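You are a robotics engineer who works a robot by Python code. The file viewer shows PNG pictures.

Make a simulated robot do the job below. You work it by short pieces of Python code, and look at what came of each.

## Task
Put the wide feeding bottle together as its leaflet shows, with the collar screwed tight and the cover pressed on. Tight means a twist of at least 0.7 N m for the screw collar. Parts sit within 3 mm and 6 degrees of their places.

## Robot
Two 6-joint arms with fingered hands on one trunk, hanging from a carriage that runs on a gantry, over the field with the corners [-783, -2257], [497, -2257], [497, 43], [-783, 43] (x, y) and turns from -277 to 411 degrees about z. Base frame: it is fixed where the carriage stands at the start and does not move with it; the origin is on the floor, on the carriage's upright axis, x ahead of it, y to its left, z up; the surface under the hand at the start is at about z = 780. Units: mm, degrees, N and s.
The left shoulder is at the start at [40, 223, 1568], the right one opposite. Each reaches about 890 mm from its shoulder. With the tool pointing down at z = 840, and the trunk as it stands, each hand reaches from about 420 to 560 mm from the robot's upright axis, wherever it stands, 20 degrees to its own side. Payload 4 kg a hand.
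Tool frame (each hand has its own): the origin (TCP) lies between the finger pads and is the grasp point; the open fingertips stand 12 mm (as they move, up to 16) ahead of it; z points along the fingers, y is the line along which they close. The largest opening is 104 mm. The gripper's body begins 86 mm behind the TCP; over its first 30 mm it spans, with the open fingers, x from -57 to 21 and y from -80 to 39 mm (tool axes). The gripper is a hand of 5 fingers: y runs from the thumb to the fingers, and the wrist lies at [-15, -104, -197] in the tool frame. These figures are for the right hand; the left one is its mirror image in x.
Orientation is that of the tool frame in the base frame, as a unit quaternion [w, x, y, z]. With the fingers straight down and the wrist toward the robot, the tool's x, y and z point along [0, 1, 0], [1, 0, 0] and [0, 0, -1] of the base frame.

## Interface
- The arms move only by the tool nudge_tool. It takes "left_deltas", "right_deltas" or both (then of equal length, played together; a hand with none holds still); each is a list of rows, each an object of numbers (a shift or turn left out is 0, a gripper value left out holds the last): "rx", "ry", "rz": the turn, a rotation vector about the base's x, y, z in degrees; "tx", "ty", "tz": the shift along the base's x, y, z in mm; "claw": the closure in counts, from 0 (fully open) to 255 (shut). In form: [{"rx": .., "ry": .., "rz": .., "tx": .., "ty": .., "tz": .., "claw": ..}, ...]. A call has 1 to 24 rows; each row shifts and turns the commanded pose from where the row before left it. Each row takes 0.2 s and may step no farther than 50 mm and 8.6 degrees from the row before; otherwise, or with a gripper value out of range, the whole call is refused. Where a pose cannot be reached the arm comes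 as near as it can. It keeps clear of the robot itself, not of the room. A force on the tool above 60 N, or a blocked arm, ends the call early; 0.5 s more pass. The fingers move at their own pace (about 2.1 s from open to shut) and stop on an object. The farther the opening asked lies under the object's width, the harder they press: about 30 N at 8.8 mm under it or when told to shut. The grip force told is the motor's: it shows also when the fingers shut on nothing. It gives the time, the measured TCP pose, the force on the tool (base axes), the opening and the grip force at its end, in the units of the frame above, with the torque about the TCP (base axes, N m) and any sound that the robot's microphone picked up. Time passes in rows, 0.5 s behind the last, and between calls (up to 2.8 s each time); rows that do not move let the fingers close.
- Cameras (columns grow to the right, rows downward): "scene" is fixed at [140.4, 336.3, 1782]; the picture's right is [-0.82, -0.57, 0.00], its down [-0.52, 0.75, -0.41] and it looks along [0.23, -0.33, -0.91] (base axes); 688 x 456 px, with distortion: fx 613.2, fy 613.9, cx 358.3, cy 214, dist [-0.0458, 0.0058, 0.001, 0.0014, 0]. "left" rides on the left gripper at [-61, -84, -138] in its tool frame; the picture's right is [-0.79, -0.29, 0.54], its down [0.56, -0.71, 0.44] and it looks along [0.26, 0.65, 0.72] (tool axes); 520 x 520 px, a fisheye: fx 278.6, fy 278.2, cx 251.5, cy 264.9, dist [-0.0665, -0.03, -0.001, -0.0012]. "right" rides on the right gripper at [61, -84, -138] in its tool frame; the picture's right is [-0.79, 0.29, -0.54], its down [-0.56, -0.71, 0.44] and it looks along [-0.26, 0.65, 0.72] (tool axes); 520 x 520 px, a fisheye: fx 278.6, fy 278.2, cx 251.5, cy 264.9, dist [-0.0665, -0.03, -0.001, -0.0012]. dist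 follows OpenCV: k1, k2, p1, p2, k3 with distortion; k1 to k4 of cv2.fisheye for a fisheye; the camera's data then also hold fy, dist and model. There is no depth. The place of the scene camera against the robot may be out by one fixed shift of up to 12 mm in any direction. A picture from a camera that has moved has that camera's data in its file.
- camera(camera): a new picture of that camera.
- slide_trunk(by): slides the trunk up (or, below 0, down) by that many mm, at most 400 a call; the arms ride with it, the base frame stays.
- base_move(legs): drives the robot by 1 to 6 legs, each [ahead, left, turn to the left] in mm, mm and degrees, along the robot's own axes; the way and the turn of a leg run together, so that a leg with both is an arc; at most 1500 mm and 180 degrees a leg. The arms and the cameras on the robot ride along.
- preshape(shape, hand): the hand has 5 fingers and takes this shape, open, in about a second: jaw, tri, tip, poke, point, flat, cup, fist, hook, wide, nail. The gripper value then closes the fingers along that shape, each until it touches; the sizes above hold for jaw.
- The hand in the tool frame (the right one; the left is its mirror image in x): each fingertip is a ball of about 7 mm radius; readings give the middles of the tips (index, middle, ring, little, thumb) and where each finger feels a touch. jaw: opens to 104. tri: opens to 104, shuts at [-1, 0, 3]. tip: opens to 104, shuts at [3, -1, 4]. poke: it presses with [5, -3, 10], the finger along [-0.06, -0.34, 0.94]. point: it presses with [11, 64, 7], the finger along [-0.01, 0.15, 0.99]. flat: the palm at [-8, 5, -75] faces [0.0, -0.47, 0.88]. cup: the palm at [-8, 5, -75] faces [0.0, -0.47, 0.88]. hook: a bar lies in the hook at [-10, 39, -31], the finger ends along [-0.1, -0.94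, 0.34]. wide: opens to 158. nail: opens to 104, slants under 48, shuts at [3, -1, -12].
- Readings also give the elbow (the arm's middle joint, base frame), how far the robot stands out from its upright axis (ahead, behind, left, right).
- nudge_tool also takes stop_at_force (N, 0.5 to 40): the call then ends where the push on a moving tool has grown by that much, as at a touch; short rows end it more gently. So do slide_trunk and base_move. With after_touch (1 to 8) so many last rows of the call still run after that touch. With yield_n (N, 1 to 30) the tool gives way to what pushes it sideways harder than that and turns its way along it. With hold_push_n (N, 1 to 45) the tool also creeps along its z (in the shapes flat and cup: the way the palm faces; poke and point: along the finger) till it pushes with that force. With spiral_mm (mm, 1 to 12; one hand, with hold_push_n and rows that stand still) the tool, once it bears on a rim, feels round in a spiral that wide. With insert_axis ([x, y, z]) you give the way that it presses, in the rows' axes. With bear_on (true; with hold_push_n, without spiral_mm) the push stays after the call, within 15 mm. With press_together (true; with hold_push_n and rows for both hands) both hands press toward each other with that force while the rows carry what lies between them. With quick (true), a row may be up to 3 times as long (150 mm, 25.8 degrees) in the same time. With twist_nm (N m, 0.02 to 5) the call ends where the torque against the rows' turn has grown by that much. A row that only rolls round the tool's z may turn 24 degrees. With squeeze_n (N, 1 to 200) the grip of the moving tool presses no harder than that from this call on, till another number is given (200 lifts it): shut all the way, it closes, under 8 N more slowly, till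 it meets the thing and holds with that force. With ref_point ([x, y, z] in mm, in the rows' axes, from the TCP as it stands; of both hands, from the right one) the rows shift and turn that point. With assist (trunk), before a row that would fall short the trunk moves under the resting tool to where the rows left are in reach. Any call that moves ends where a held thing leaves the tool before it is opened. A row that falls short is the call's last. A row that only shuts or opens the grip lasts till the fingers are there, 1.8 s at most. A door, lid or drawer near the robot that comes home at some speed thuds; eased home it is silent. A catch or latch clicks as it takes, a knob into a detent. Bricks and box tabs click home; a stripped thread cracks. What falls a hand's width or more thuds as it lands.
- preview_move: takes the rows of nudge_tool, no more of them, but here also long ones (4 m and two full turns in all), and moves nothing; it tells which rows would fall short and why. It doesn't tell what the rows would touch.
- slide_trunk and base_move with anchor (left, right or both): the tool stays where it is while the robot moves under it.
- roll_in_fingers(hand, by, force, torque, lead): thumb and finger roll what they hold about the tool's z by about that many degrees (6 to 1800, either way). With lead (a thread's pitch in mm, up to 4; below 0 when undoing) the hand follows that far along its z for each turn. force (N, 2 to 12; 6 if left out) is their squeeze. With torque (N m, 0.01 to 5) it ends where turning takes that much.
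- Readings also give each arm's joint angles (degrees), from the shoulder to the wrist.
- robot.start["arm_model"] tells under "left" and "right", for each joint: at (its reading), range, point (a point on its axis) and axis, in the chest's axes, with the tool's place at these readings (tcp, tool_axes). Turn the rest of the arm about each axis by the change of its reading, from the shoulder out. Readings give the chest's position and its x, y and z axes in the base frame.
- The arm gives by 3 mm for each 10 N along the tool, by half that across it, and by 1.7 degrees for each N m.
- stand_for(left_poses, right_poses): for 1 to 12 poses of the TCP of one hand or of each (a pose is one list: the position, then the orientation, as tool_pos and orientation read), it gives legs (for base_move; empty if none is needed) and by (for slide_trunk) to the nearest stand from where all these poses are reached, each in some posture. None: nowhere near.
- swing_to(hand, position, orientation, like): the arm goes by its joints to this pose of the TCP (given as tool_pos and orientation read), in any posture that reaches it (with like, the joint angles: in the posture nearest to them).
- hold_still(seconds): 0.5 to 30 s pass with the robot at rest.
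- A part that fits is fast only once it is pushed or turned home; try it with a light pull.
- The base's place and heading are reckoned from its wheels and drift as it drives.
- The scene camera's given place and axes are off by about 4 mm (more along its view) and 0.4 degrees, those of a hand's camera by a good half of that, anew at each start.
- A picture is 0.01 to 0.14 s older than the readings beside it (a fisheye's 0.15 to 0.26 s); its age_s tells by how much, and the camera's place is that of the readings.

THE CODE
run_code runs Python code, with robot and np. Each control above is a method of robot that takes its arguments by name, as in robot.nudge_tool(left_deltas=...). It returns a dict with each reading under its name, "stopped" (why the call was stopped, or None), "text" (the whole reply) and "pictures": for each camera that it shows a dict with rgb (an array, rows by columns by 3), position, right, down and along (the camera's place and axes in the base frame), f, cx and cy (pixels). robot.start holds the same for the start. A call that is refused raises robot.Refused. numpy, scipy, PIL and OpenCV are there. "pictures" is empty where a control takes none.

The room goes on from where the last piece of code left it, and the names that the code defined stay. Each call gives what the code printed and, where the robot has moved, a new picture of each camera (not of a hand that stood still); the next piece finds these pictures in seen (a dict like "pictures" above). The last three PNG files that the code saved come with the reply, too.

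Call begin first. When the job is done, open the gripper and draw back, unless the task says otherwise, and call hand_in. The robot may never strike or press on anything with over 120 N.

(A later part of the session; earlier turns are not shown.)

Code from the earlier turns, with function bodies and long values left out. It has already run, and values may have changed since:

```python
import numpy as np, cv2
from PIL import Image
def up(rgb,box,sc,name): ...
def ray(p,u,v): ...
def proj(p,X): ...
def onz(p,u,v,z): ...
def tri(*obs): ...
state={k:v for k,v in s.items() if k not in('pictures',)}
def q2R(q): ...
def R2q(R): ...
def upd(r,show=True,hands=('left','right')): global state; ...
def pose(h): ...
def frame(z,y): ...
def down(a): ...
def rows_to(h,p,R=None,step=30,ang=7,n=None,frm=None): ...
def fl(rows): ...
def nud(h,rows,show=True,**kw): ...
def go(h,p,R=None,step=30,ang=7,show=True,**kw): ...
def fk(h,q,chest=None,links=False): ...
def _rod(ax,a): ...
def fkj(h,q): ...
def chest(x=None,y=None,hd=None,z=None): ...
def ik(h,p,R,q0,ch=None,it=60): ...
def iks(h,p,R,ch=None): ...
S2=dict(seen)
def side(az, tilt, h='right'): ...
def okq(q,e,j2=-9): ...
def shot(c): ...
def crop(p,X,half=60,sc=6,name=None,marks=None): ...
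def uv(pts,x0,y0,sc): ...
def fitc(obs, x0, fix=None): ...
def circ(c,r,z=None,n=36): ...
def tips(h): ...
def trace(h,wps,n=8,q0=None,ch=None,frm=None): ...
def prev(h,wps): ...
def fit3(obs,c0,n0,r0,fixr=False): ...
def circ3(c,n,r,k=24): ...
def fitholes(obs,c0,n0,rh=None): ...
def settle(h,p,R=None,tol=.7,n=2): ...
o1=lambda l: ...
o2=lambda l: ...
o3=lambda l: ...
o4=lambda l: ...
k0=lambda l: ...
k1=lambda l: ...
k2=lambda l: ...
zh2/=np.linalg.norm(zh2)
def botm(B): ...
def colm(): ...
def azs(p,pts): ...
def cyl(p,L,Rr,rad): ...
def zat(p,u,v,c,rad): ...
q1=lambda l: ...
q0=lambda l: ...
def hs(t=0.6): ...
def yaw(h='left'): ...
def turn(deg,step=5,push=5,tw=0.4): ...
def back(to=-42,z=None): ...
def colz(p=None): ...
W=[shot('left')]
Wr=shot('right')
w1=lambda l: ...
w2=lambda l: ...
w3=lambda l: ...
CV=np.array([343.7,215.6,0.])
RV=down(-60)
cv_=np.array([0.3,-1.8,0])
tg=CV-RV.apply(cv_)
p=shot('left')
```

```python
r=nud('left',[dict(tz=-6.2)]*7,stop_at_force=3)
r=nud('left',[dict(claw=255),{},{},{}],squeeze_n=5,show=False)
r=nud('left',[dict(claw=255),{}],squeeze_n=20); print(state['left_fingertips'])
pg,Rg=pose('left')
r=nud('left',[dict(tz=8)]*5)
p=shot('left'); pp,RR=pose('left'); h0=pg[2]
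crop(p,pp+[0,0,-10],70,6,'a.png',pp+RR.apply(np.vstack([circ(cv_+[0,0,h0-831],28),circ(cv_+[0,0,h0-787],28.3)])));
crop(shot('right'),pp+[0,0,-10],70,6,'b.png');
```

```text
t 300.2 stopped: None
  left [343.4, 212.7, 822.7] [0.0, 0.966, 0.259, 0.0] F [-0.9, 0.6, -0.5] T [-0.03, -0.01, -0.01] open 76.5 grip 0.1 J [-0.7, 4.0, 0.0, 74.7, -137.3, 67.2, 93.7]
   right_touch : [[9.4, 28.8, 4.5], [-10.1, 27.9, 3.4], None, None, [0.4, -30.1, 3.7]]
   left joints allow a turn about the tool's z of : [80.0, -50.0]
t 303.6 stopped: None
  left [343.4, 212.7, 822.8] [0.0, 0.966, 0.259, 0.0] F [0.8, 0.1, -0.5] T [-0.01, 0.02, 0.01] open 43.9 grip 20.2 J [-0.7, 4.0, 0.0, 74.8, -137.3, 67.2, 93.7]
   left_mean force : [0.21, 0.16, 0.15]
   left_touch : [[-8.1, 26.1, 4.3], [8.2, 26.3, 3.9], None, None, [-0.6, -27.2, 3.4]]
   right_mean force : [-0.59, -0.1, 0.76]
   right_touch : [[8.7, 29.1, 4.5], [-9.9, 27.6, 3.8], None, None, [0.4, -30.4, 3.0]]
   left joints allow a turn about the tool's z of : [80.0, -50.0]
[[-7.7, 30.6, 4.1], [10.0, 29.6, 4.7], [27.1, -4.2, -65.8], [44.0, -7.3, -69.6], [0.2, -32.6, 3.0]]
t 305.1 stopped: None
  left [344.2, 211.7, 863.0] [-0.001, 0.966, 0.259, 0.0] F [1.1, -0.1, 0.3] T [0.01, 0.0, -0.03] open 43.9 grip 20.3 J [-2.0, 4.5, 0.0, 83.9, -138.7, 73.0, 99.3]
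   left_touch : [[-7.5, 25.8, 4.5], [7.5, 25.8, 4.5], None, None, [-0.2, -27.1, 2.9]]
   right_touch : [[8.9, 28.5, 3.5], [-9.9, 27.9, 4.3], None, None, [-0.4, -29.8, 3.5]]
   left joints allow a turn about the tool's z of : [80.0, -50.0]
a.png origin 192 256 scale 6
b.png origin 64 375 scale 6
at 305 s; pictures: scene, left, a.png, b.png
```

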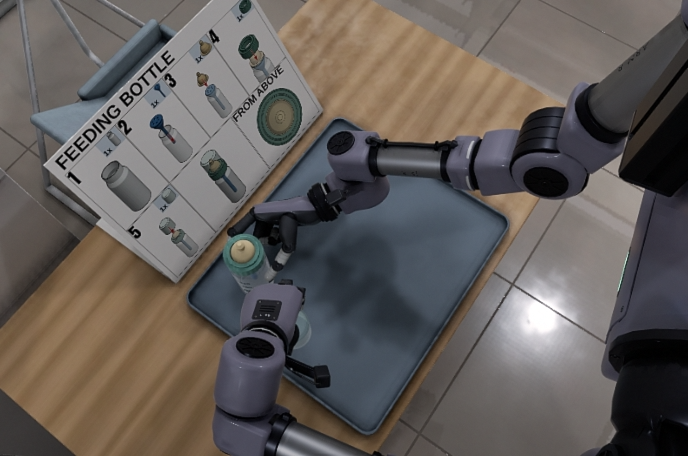

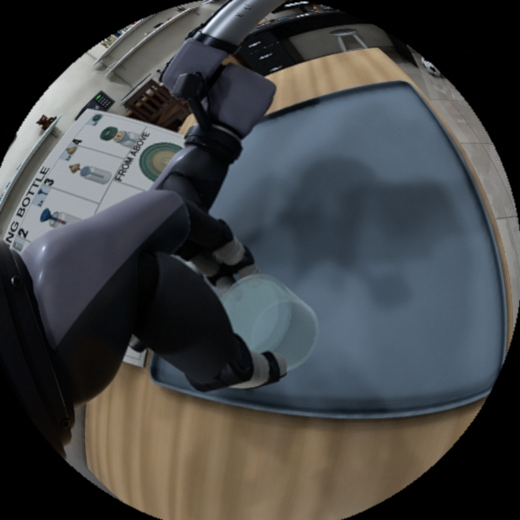

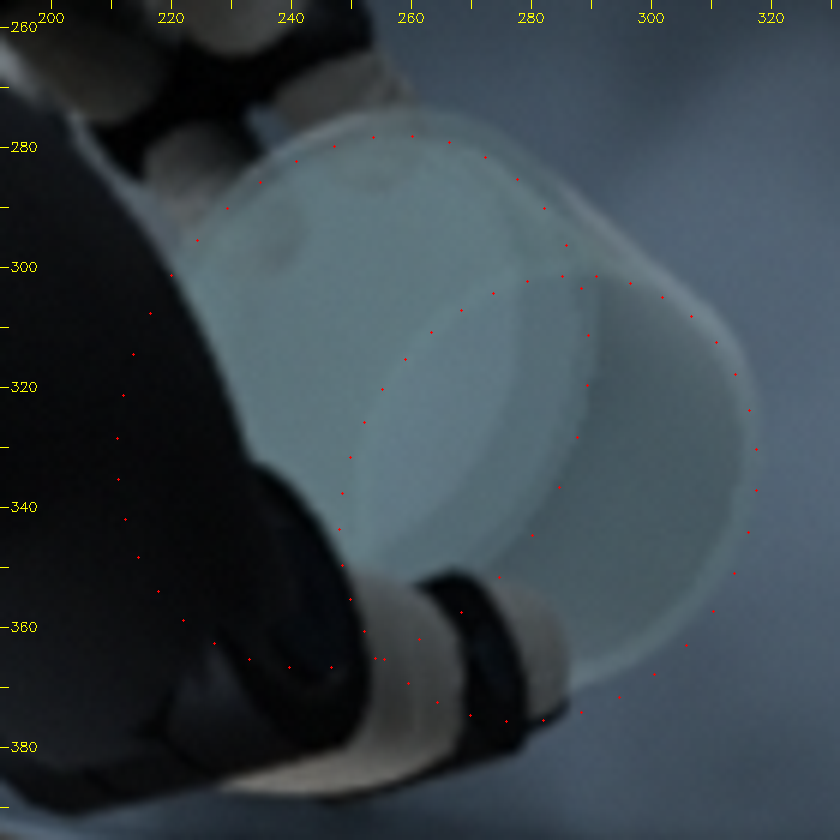

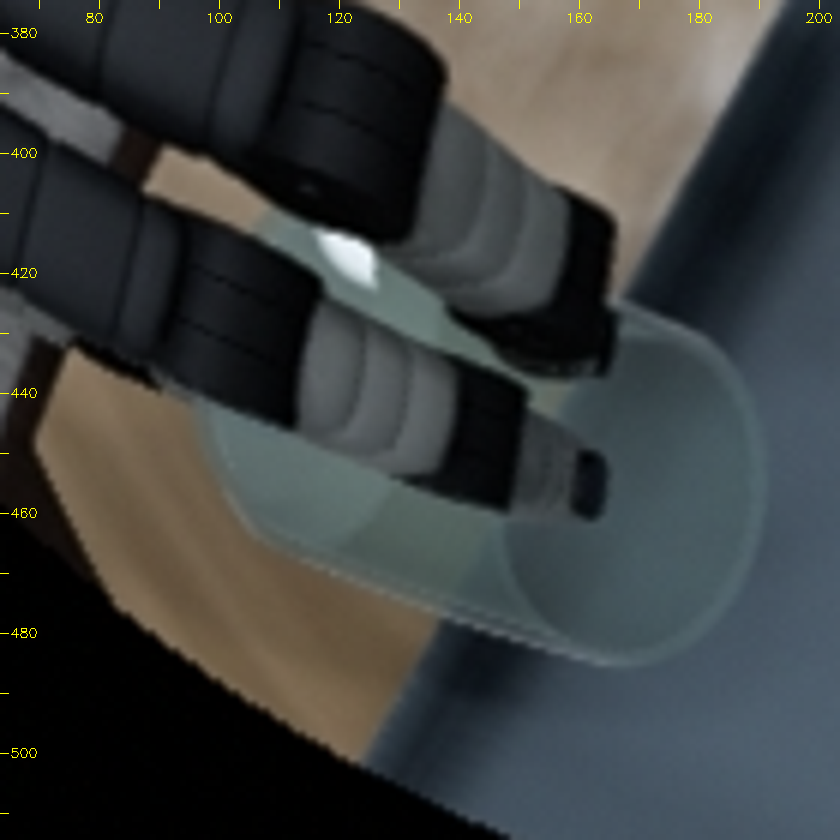

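```python
cv_=np.array([0,0,0.]); RV=down(-52); BOT=np.array([455.6,173.0,0])
r=go('left',[350,215,1020],RV,step=20,show=False)
r=go('left',BOT+[0,0,1020],RV,step=15,show=False)
r=go('left',BOT+[0,0,975],RV,step=6,stop_at_force=2)
Q=[shot('left'),shot('right')]
crop(Q[0],BOT+[0,0,945],60,8,'a.png'); crop(Q[1],BOT+[0,0,940],96,5,'b.png');
```

```text
t 311.7 stopped: None
  left [456.0, 174.1, 975.4] [-0.002, 0.946, 0.324, 0.004] F [0.5, 0.5, -0.8] T [0.01, 0.01, -0.02] open 43.6 grip 19.9 J [13.4, -4.5, 0.0, 86.9, -151.6, 82.9, 117.1]
   left_touch : [[-8.6, 26.2, 4.0], [7.6, 26.0, 3.8], None, None, [-0.4, -26.8, 2.9]]
   right_touch : [[9.0, 28.7, 4.6], [-10.1, 27.3, 4.0], None, None, [0.0, -29.9, 2.7]]
   left joints allow a turn about the tool's z of : [80.0, -20.0]
a.png origin 218 273 scale 8
b.png origin 39 124 scale 5
at 312 s; pictures: scene, left, a.png, b.png
```

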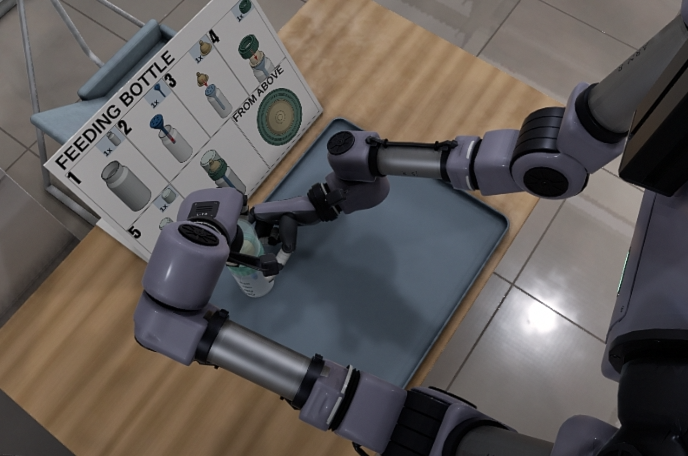

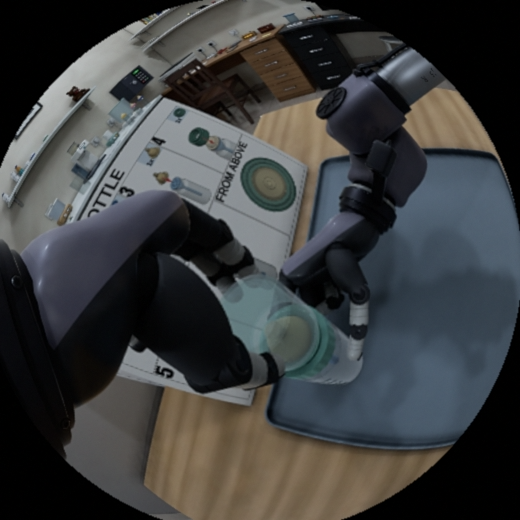

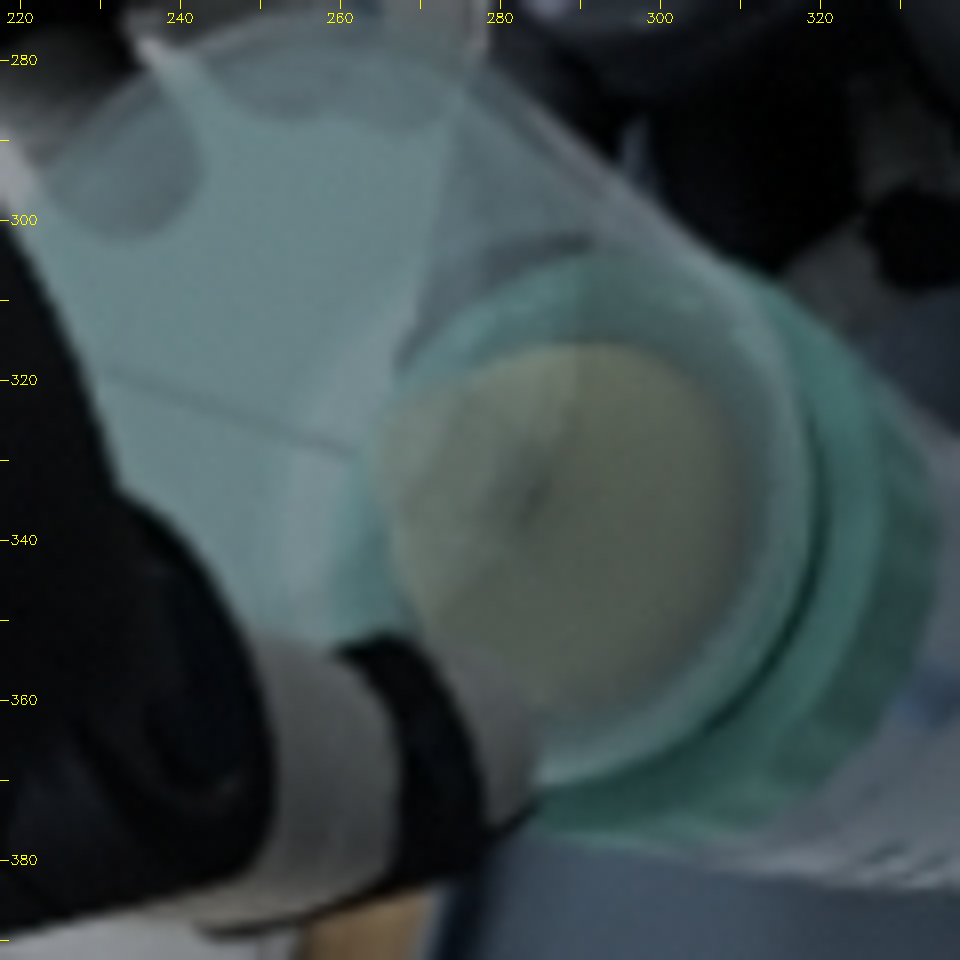

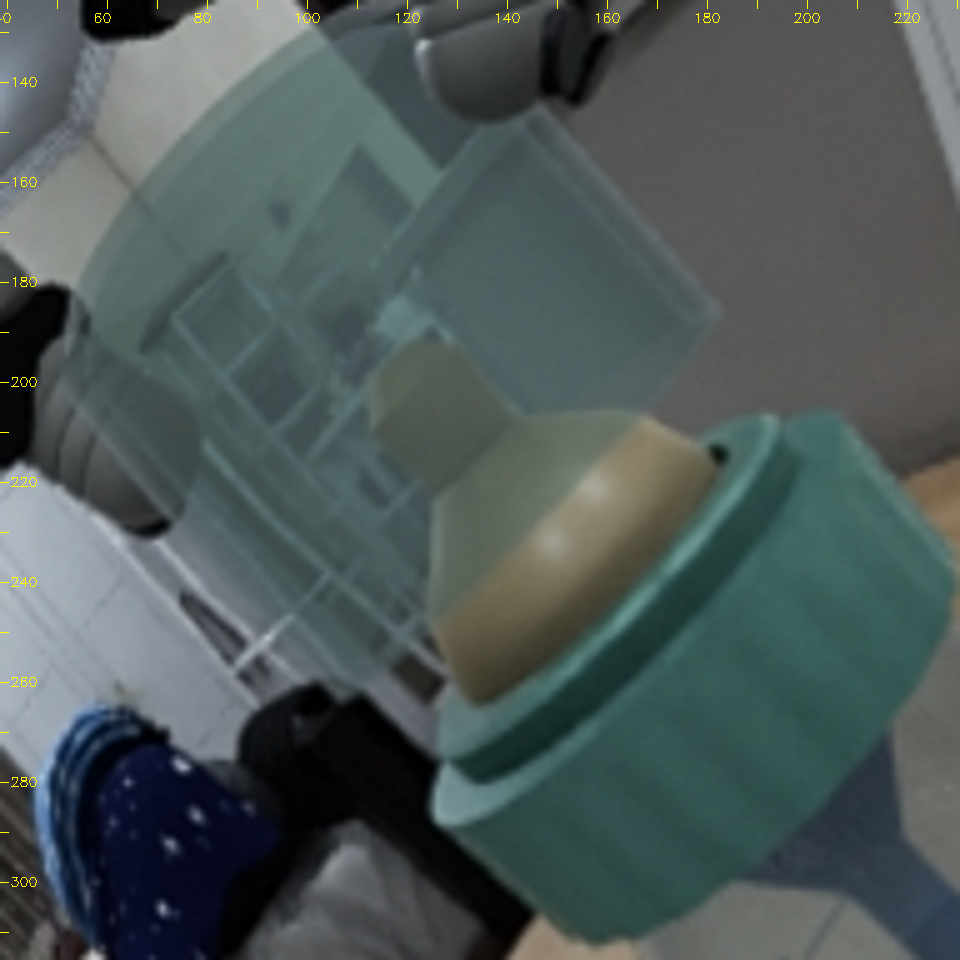

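```python
q1=lambda l: uv(l,39,124,5); q0=lambda l: uv(l,218,273,8)
print('cover',cyl(Q[1],q1([(200,545),(270,620),(340,690)]),q1([(560,122),(640,218),(722,315)]),28), azs(Q[1],q1([(200,545),(270,620),(340,690),(560,122),(640,218),(722,315)])))
print('collar',cyl(Q[1],q1([(432,815),(500,878),(565,935)]),q1([(845,422),(900,490),(952,560)]),29.5),azs(Q[1],q1([(432,815),(500,878),(565,935),(845,422),(900,490),(952,560)])))
print('step',cyl(Q[1],q1([(438,745),(465,775)]),q1([(777,420),(798,460)]),24.5))
c=[455.5,173.5]
print('cover rim z',[zat(Q[1],*u,c,28) for u in q1([(380,675),(440,618),(540,520),(640,418),(700,345)])])
print('step top',[zat(Q[1],*u,c,24.5) for u in q1([(500,735),(640,615),(745,485)])],'shoulder',[zat(Q[1],*u,c,29.5) for u in q1([(500,815),(650,680),(780,535)])])
pp,RR=pose('left')
print('cover rim L',fitc([(Q[0],q0([(745,300),(790,380),(816,480),(800,590),(740,690),(650,760),(550,788)]))],[455,173,938,28],{2:pp[2]-37.5,3:28}))
print('collar sh L',fitc([(Q[0],q0([(760,268),(830,335),(875,430),(885,530),(850,650),(780,745)]))],[455,173,921,29.5],{2:921,3:29.5}))
print('lat L cover',azs(Q[0],q0([(560,125),(650,205),(720,268)])),'collar',azs(Q[0],q0([(790,290),(830,330),(700,848),(640,845)])),Q[0]['position'])
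```

```text
cover (array([459. , 175.2]), np.float64(63.12), np.float64(144.4)) [74.29980765 74.29336382 74.25443266 51.94528004 52.07064408 52.16301276]
collar (array([456.7, 172. ]), np.float64(63.36), np.float64(140.5)) [75.39494237 75.4532826  75.47976089 51.24066682 51.37073888 51.6609822 ]
step (array([457.7, 173.4]), np.float64(63.25), np.float64(142.2))
cover rim z [np.float64(937.2), np.float64(937.2), np.float64(936.9), np.float64(936.6), np.float64(936.5)]
step top [np.float64(925.0), np.float64(924.2), np.float64(924.2)] shoulder [np.float64(920.6), np.float64(920.9), np.float64(920.4)]
cover rim L (array([455.5, 172.7, 937.9,  28. ]), 0.65)
collar sh L (array([456. , 171.4, 921. ,  29.5]), 0.31)
lat L cover [-31.60783585 -31.40564125 -31.19558155] collar [-32.6763035  -32.43358481  -0.26650709   0.29184762] [ 355.2  200.8 1113. ]
at 312 s; pictures: none, as the robot has not moved
```

```python
r=nud('left',[dict(tx=-0.9,ty=-0.9,tz=-2)]+[dict(tz=-1.2)]*16,stop_at_force=3)
hs()
Q=[shot('left'),shot('right')]
crop(Q[0],BOT+[0,0,935],60,8,'a.png'); crop(Q[1],BOT+[0,0,935],96,5,'b.png');
```

```text
t 315.4 stopped: stopped in row 16 (left hand): the force on the tool changed by as much as was asked; the commanded pose now lies on the row's line, as far along as the tool got
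  left [458.8, 173.8, 957.9] [-0.002, 0.946, 0.324, 0.004] F [-0.5, -0.2, 0.3] T [0.02, 0.03, 0.03] open 43.6 grip 19.9 J [13.0, -4.4, 0.0, 84.3, -151.3, 80.3, 115.6]
   left_touch : [[-7.6, 25.9, 3.8], [8.1, 25.8, 4.2], None, None, [-0.2, -27.3, 3.4]]
   right_touch : [[7.9, 27.7, 3.2], [-10.0, 28.2, 3.6], None, None, [-0.3, -29.9, 2.4]]
   left joints allow a turn about the tool's z of : [80.0, -20.0]
   heard : snap
   stopped in row 16 (left hand) : the force on the tool changed by as much as was asked; the commanded pose now lies on the row's line, as far along as the tool got
  L [458.7, 173.8, 957.9] F [-0.05, 0.51, 1.11] T [0.03, 0.0, -0.01] | R [458.0, 170.5, 851.8] F [-0.34, -0.55, 0.07] T [0.0, -0.01, -0.04] {}
a.png origin 212 271 scale 8
b.png origin 46 131 scale 5
at 316 s; pictures: scene, left, a.png, b.png
```

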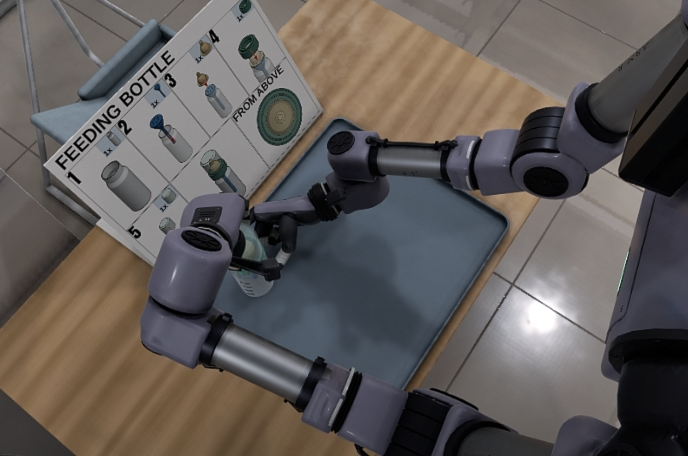

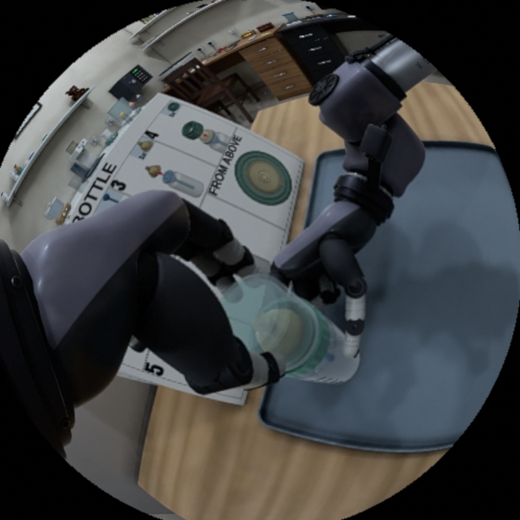

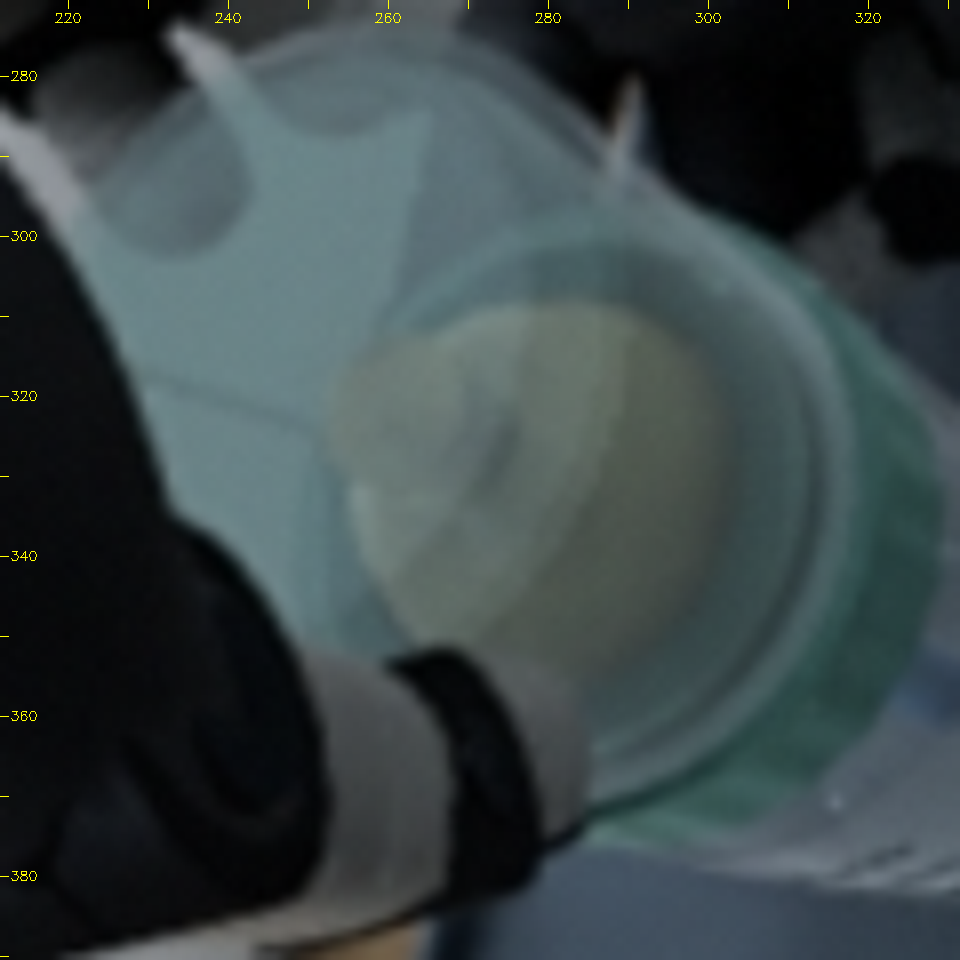

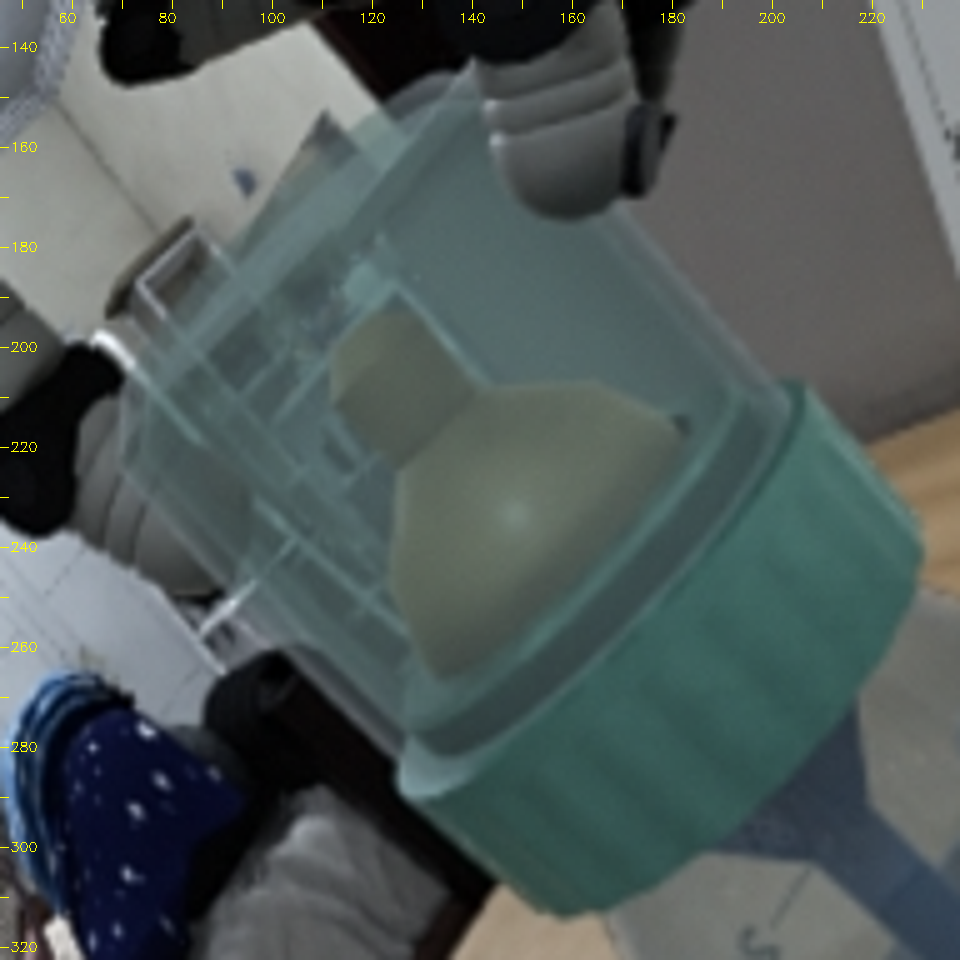

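```python
nud('left',[dict(claw=255),{}],squeeze_n=30,show=False)
r=nud('left',[{}]*12,hold_push_n=18); hs()
Q=[shot('right')]; crop(Q[0],BOT+[0,0,935],96,5,'a.png');
for i in range(12):
    r=nud('left',[dict(tz=1.0),{},{},{}],show=False); f=r['left_mean force'][2]
    print(r['left_tool_pos'],r['left_mean force'],r['right_mean force'],r.get('heard'))
    if f<-1.5: break
Q=[shot('right')]; crop(Q[0],BOT+[0,0,935],96,5,'b.png');
```

```text
t 319.8 stopped: None
  left [459.5, 173.1, 956.2] [0.0, 0.946, 0.323, 0.005] F [-3.6, 1.6, 19.5] T [0.08, 0.08, -0.03] open 41.0 grip 30.6 J [13.0, -4.4, 0.0, 83.9, -151.2, 79.8, 115.2]
   left_mean force : [-2.69, 1.89, 16.32]
   left_touch : [[-8.7, 25.3, 4.4], [8.2, 25.2, 3.5], None, None, [-0.9, -28.1, 2.7]]
   right_mean force : [1.01, -1.56, 0.06]
   right_touch : [[9.2, 28.3, 4.6], [-9.9, 27.9, 3.7], None, None, [-0.7, -29.9, 3.2]]
   left joints allow a turn about the tool's z of : [80.0, -20.0]
  L [459.6, 173.0, 956.2] F [-2.88, 1.98, 18.59] T [0.1, 0.08, -0.02] | R [459.5, 170.2, 851.5] F [1.83, -2.12, 0.05] T [-0.04, -0.02, 0.02] {}
a.png origin 45 133 scale 5
[459.1, 173.2, 956.3] [-2.65, 2.18, 15.99] [1.31, -1.75, 0.08] None
[458.9, 172.6, 956.4] [-2.14, 2.2, 15.06] [1.42, -1.4, -0.04] None
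[458.6, 172.4, 956.5] [-1.41, 1.96, 12.92] [1.25, -1.6, -0.19] None
[458.6, 172.6, 956.5] [-1.56, 1.35, 10.88] [1.49, -1.37, 0.07] None
[457.9, 173.2, 958.2] [-0.26, 1.13, 8.17] [0.93, -1.67, 0.22] None
[458.1, 172.9, 958.4] [-0.85, 1.78, 7.11] [0.63, -1.56, 0.1] None
[457.7, 173.2, 958.6] [0.51, 1.18, 4.89] [0.37, -1.17, 0.04] None
[457.8, 172.9, 957.8] [0.49, 0.92, 2.7] [-0.14, -1.24, 0.01] None
[455.4, 173.3, 957.4] [0.98, 0.63, 1.79] [-1.27, -0.73, 0.18] None
[455.4, 173.2, 959.3] [1.19, 0.48, -0.89] [-1.17, -0.39, 0.49] None
[453.7, 171.3, 958.3] [1.45, 0.4, -2.29] [-1.83, -0.33, 1.31] None
b.png origin 45 132 scale 5
at 335 s; pictures: scene, left, a.png, b.png
```

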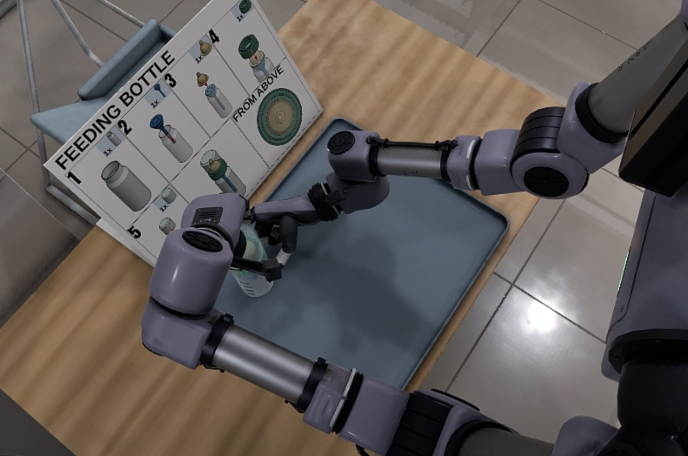

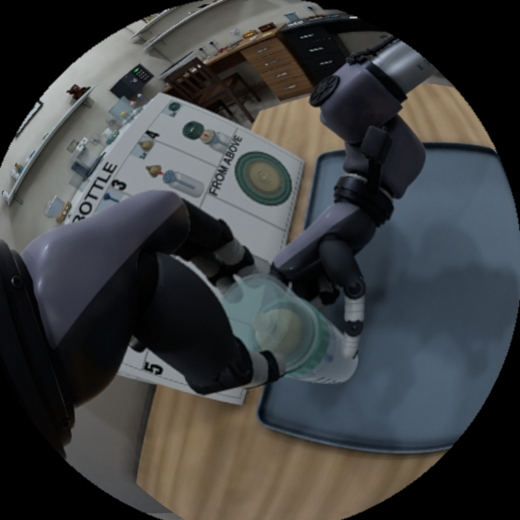

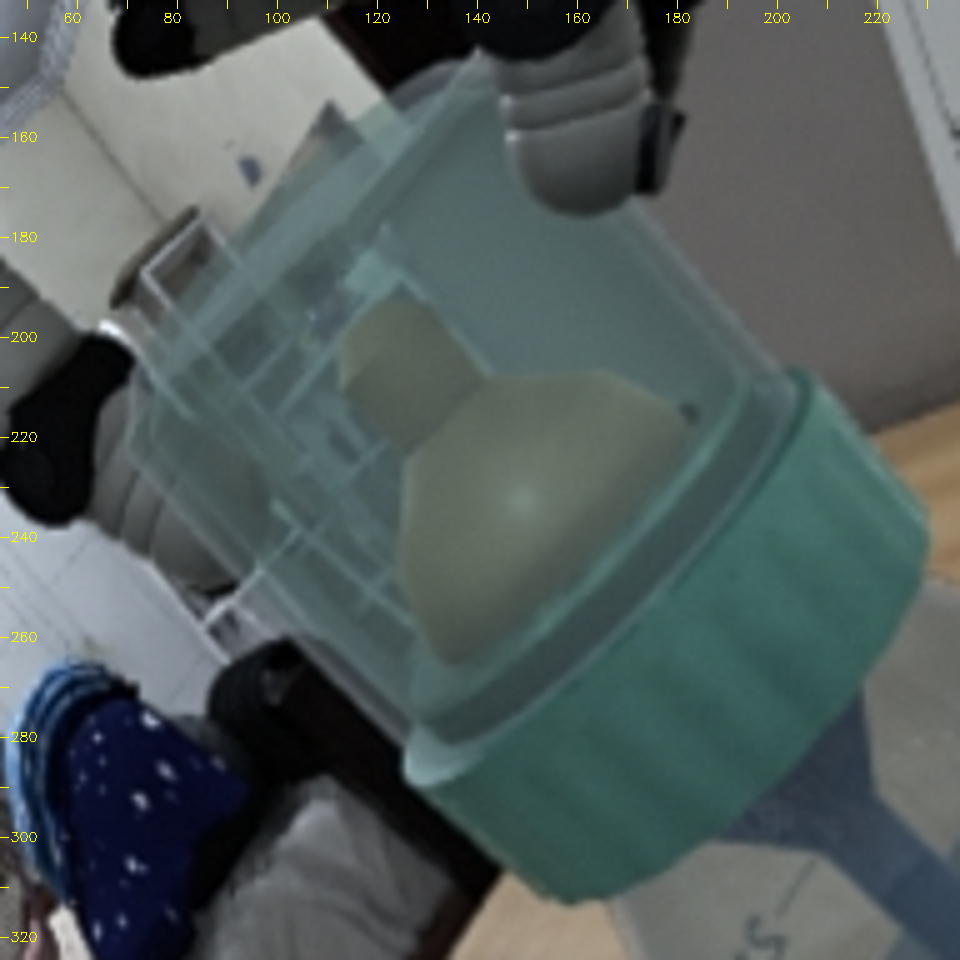

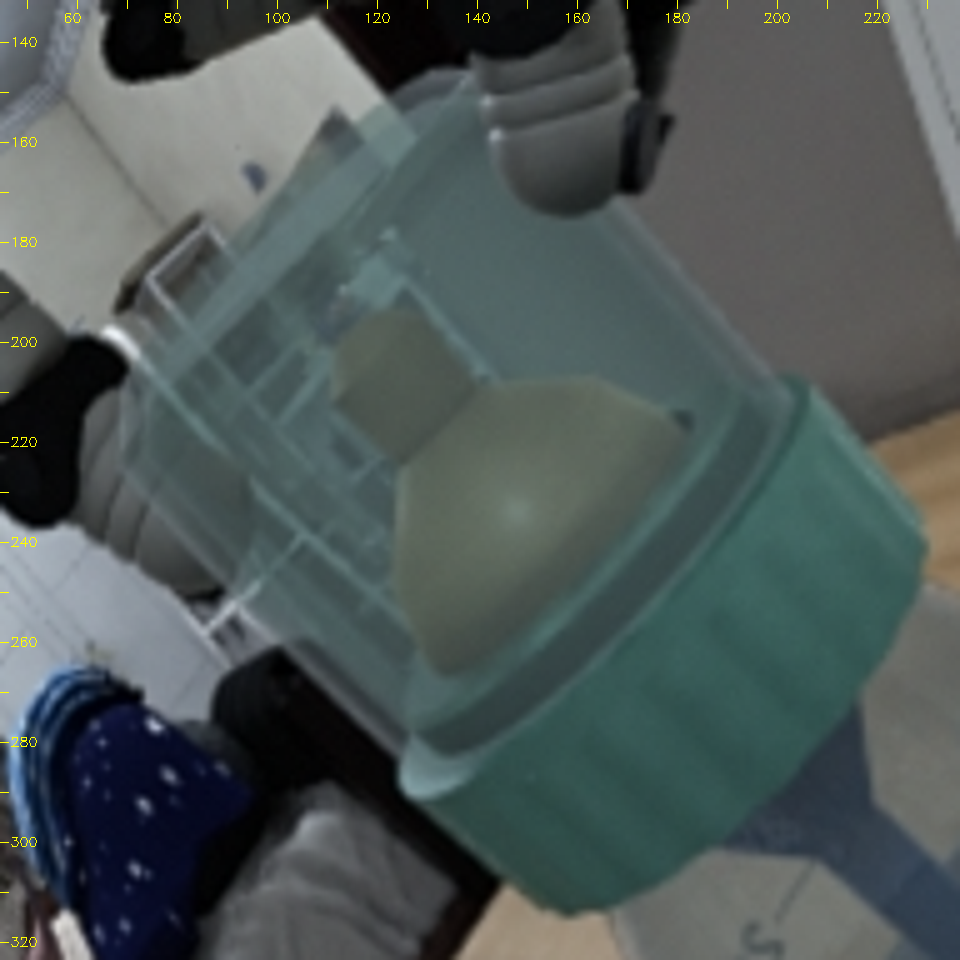

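```python
r=nud('left',[dict(tz=-1.0)]*3+[{},{}],show=False); print(r['left_mean force'])
nud('left',[dict(claw=255),{}],squeeze_n=6,show=False)
r=nud('left',[dict(claw=66),{}])
r=nud('left',[dict(tz=12)]*6,show=False)
hs()
nud('right',[dict(claw=255),{},{}],squeeze_n=4,show=False)
r=nud('right',[dict(claw=100),{}],show=False)
r=nud('right',[dict(claw=30),{}])
pp,RR=pose('right')
r=go('right',pp-zh2*110+[0,0,15],step=10,stop_at_force=4)
```

```text
[1.5, 0.65, 1.82]
t 339.0 stopped: None
  left [456.9, 173.5, 956.8] [0.0, 0.945, 0.328, 0.001] F [-0.4, 0.8, -0.1] T [0.0, -0.02, 0.0] open 77.0 grip 0.1 J [12.8, -4.3, 0.0, 84.3, -151.2, 80.0, 115.9]
   left_mean force : [0.94, 0.36, 0.88]
   right_mean force : [-0.54, -0.06, -0.07]
   right_touch : [[8.6, 28.7, 3.5], [-9.6, 28.1, 4.4], None, None, [1.3, -29.0, 3.5]]
   left joints allow a turn about the tool's z of : [80.0, -20.0]
  L [456.4, 172.9, 1028.4] F [0.01, 0.06, -0.18] T [-0.01, 0.02, -0.05] | R [456.4, 170.4, 851.6] F [-0.11, -0.38, -0.04] T [0.01, 0.01, -0.01] {}
t 345.2 stopped: None
  right [456.4, 170.4, 851.6] [-0.447, 0.526, 0.616, 0.379] F [-0.8, -0.4, -0.1] T [-0.04, -0.01, 0.02] open 91.4 grip 0.0 J [10.1, -7.5, 0.0, 55.4, 86.5, -42.6, -31.0]
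   left_mean force : [0.18, -0.19, -0.02]
   right_mean force : [-0.19, -0.14, 0.03]
   right joints allow a turn about the tool's z of : [10.0, -10.0]
t 350.2 stopped: None
  right [475.9, 62.9, 866.8] [-0.447, 0.526, 0.616, 0.379] F [-0.2, -0.6, 0.6] T [-0.04, 0.04, 0.01] open 91.4 grip 0.1 J [6.2, 3.8, 0.0, 64.7, 91.1, -48.5, -23.7]
   right joints allow a turn about the tool's z of : [130.0, -20.0]
at 350 s; pictures: scene, right, left
```

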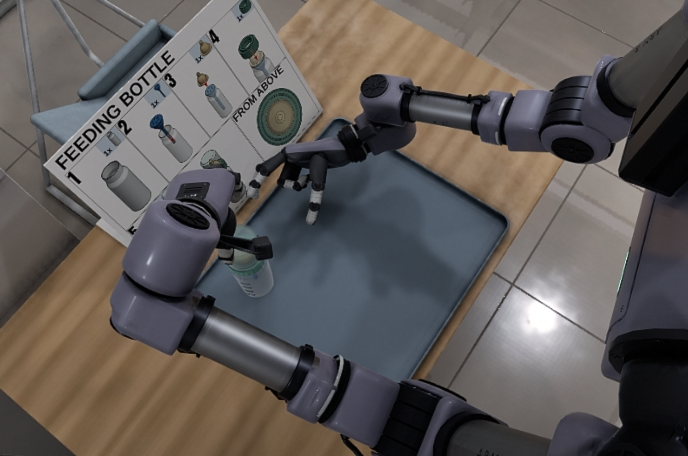

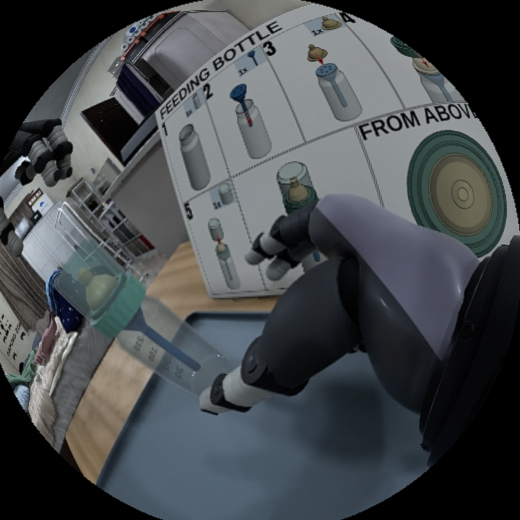

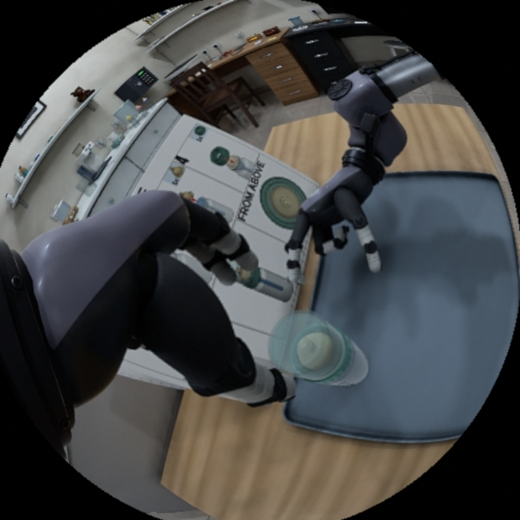

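```python
F1=shot('right')
nud('left',[dict(claw=0)],show=False); nud('right',[dict(claw=0)],show=False)
r=go('left',[330,360,1060],down(-45),step=20)
r=go('right',[420,-70,980],side(90,40),step=20)
hs(2)
F2=shot('scene')
crop(F1,BOT+[0,0,890],100,5,'a.png'); crop(F2,BOT+[0,0,880],50,9,'b.png');
d=np.abs(F2['rgb'].astype(int)-S2['scene']['rgb'].astype(int)).mean(2); Image.fromarray(np.clip(d*4,0,255).astype(np.uint8)).save('c.png')
```

```text
t 359.6 stopped: None
  left [331.5, 359.4, 1060.0] [0.003, 0.924, 0.382, 0.003] F [0.1, -0.6, -1.0] T [-0.03, -0.01, -0.01] open 101.9 grip 0.1 J [0.2, 39.8, 0.0, 108.6, -112.7, 77.1, 135.5]
   left joints allow a turn about the tool's z of : [50.0, -20.0]
t 362.0 stopped: None
  right [420.1, -70.5, 977.8] [-0.298, 0.64, 0.642, 0.299] F [-0.1, 0.5, -0.2] T [0.05, 0.0, -0.02] open 97.5 grip 0.1 J [-21.6, 13.7, 0.0, 119.5, 45.5, -45.9, 24.5]
   right joints allow a turn about the tool's z of : [90.0, -150.0]
  L [331.5, 359.0, 1059.7] F [0.02, 0.15, -0.01] T [0.01, 0.02, 0.0] | R [420.0, -70.7, 977.4] F [0.03, -0.09, -0.04] T [-0.02, -0.04, 0.01] {}
a.png origin 32 219 scale 5
b.png origin 201 215 scale 9
at 364 s; pictures: scene, right, left, a.png, b.png, c.png
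```

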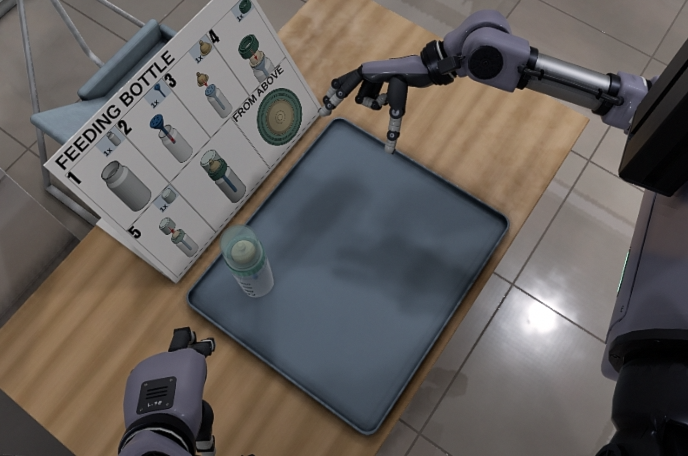

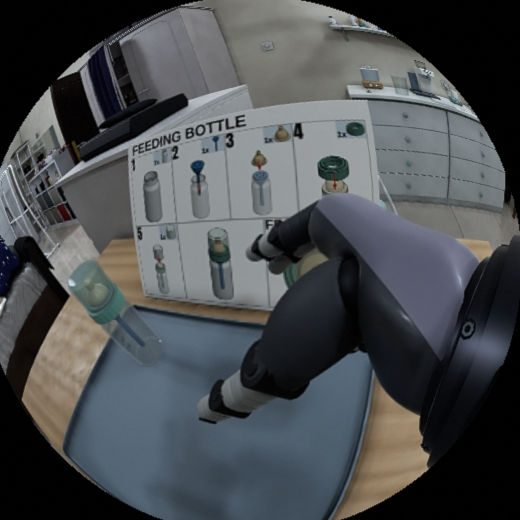

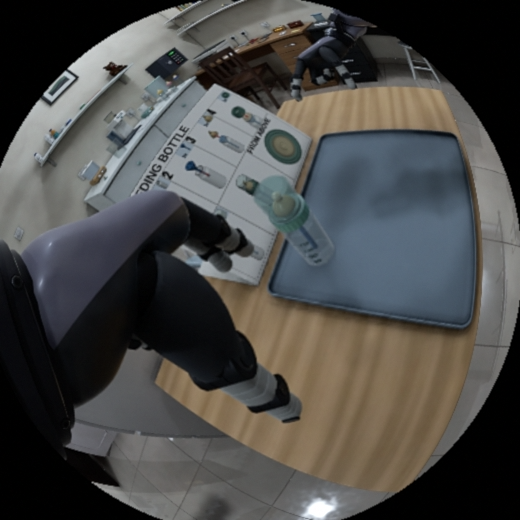

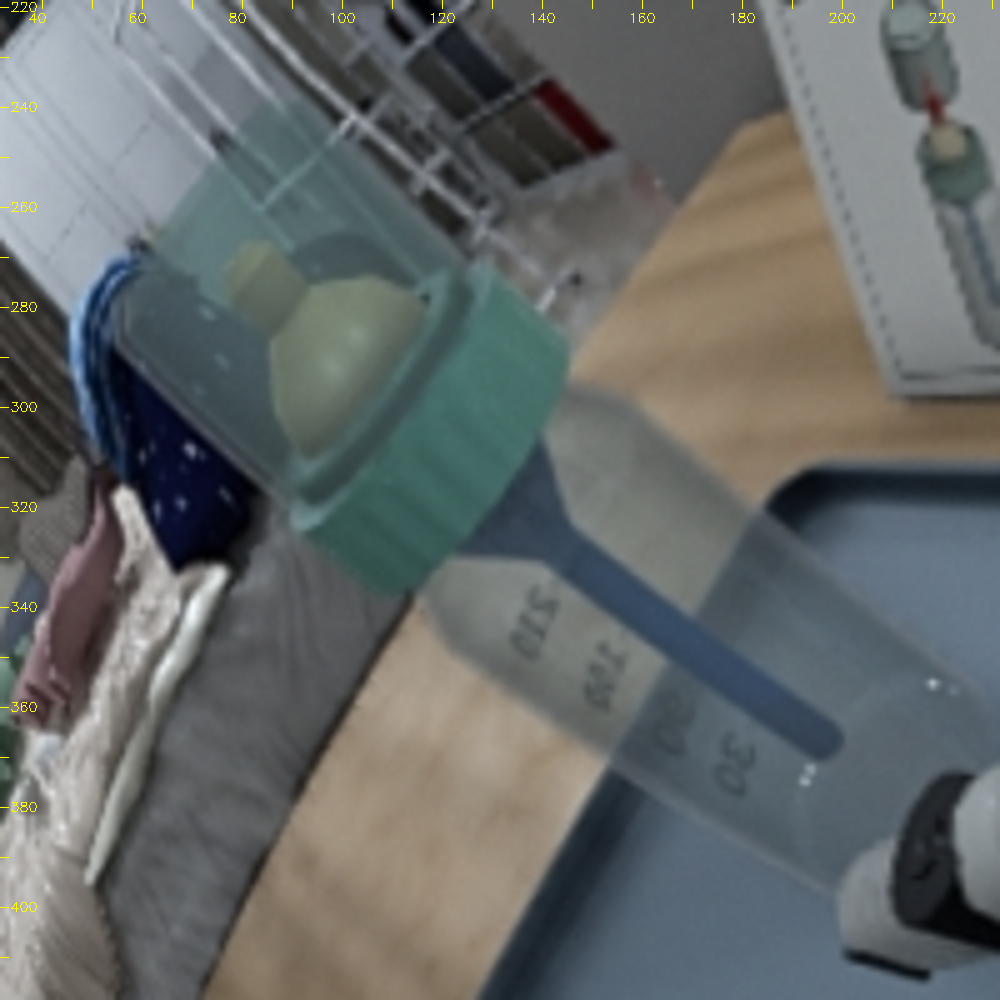

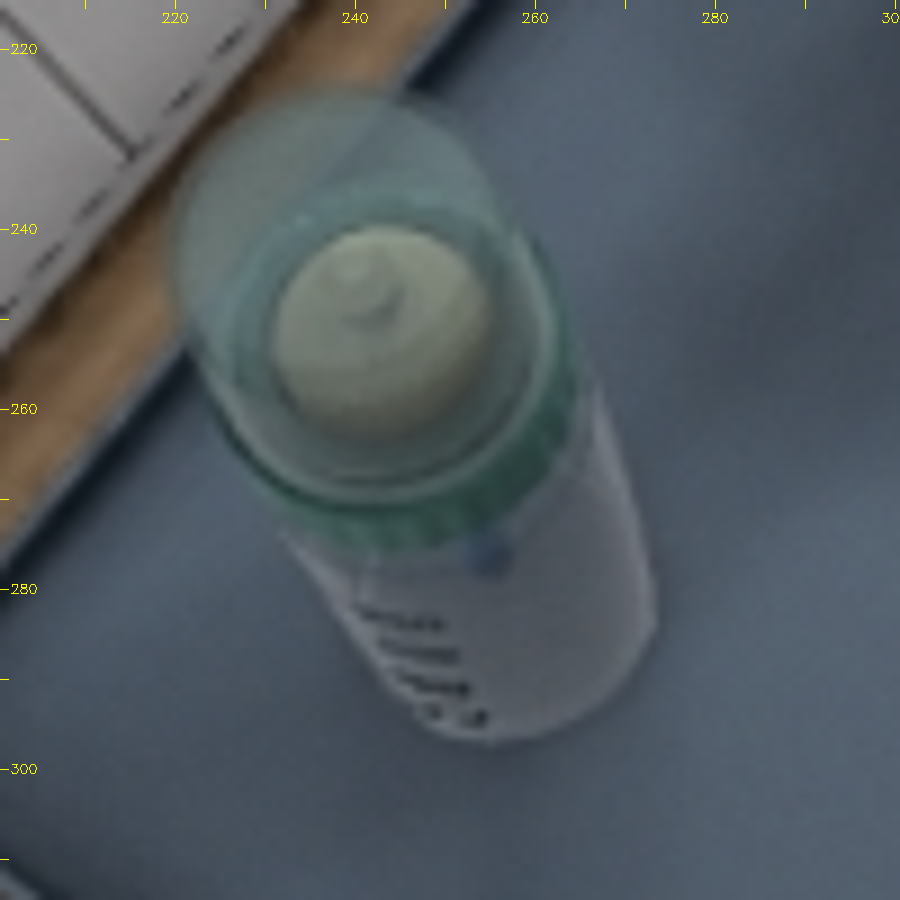

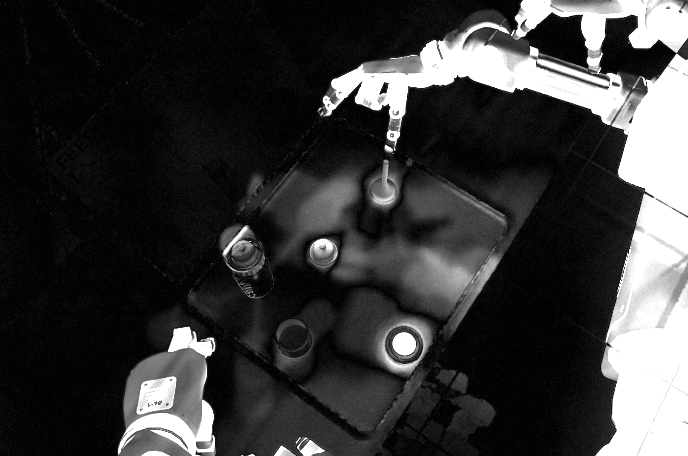

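Request:
hand_in()

```text
Handed in.
```

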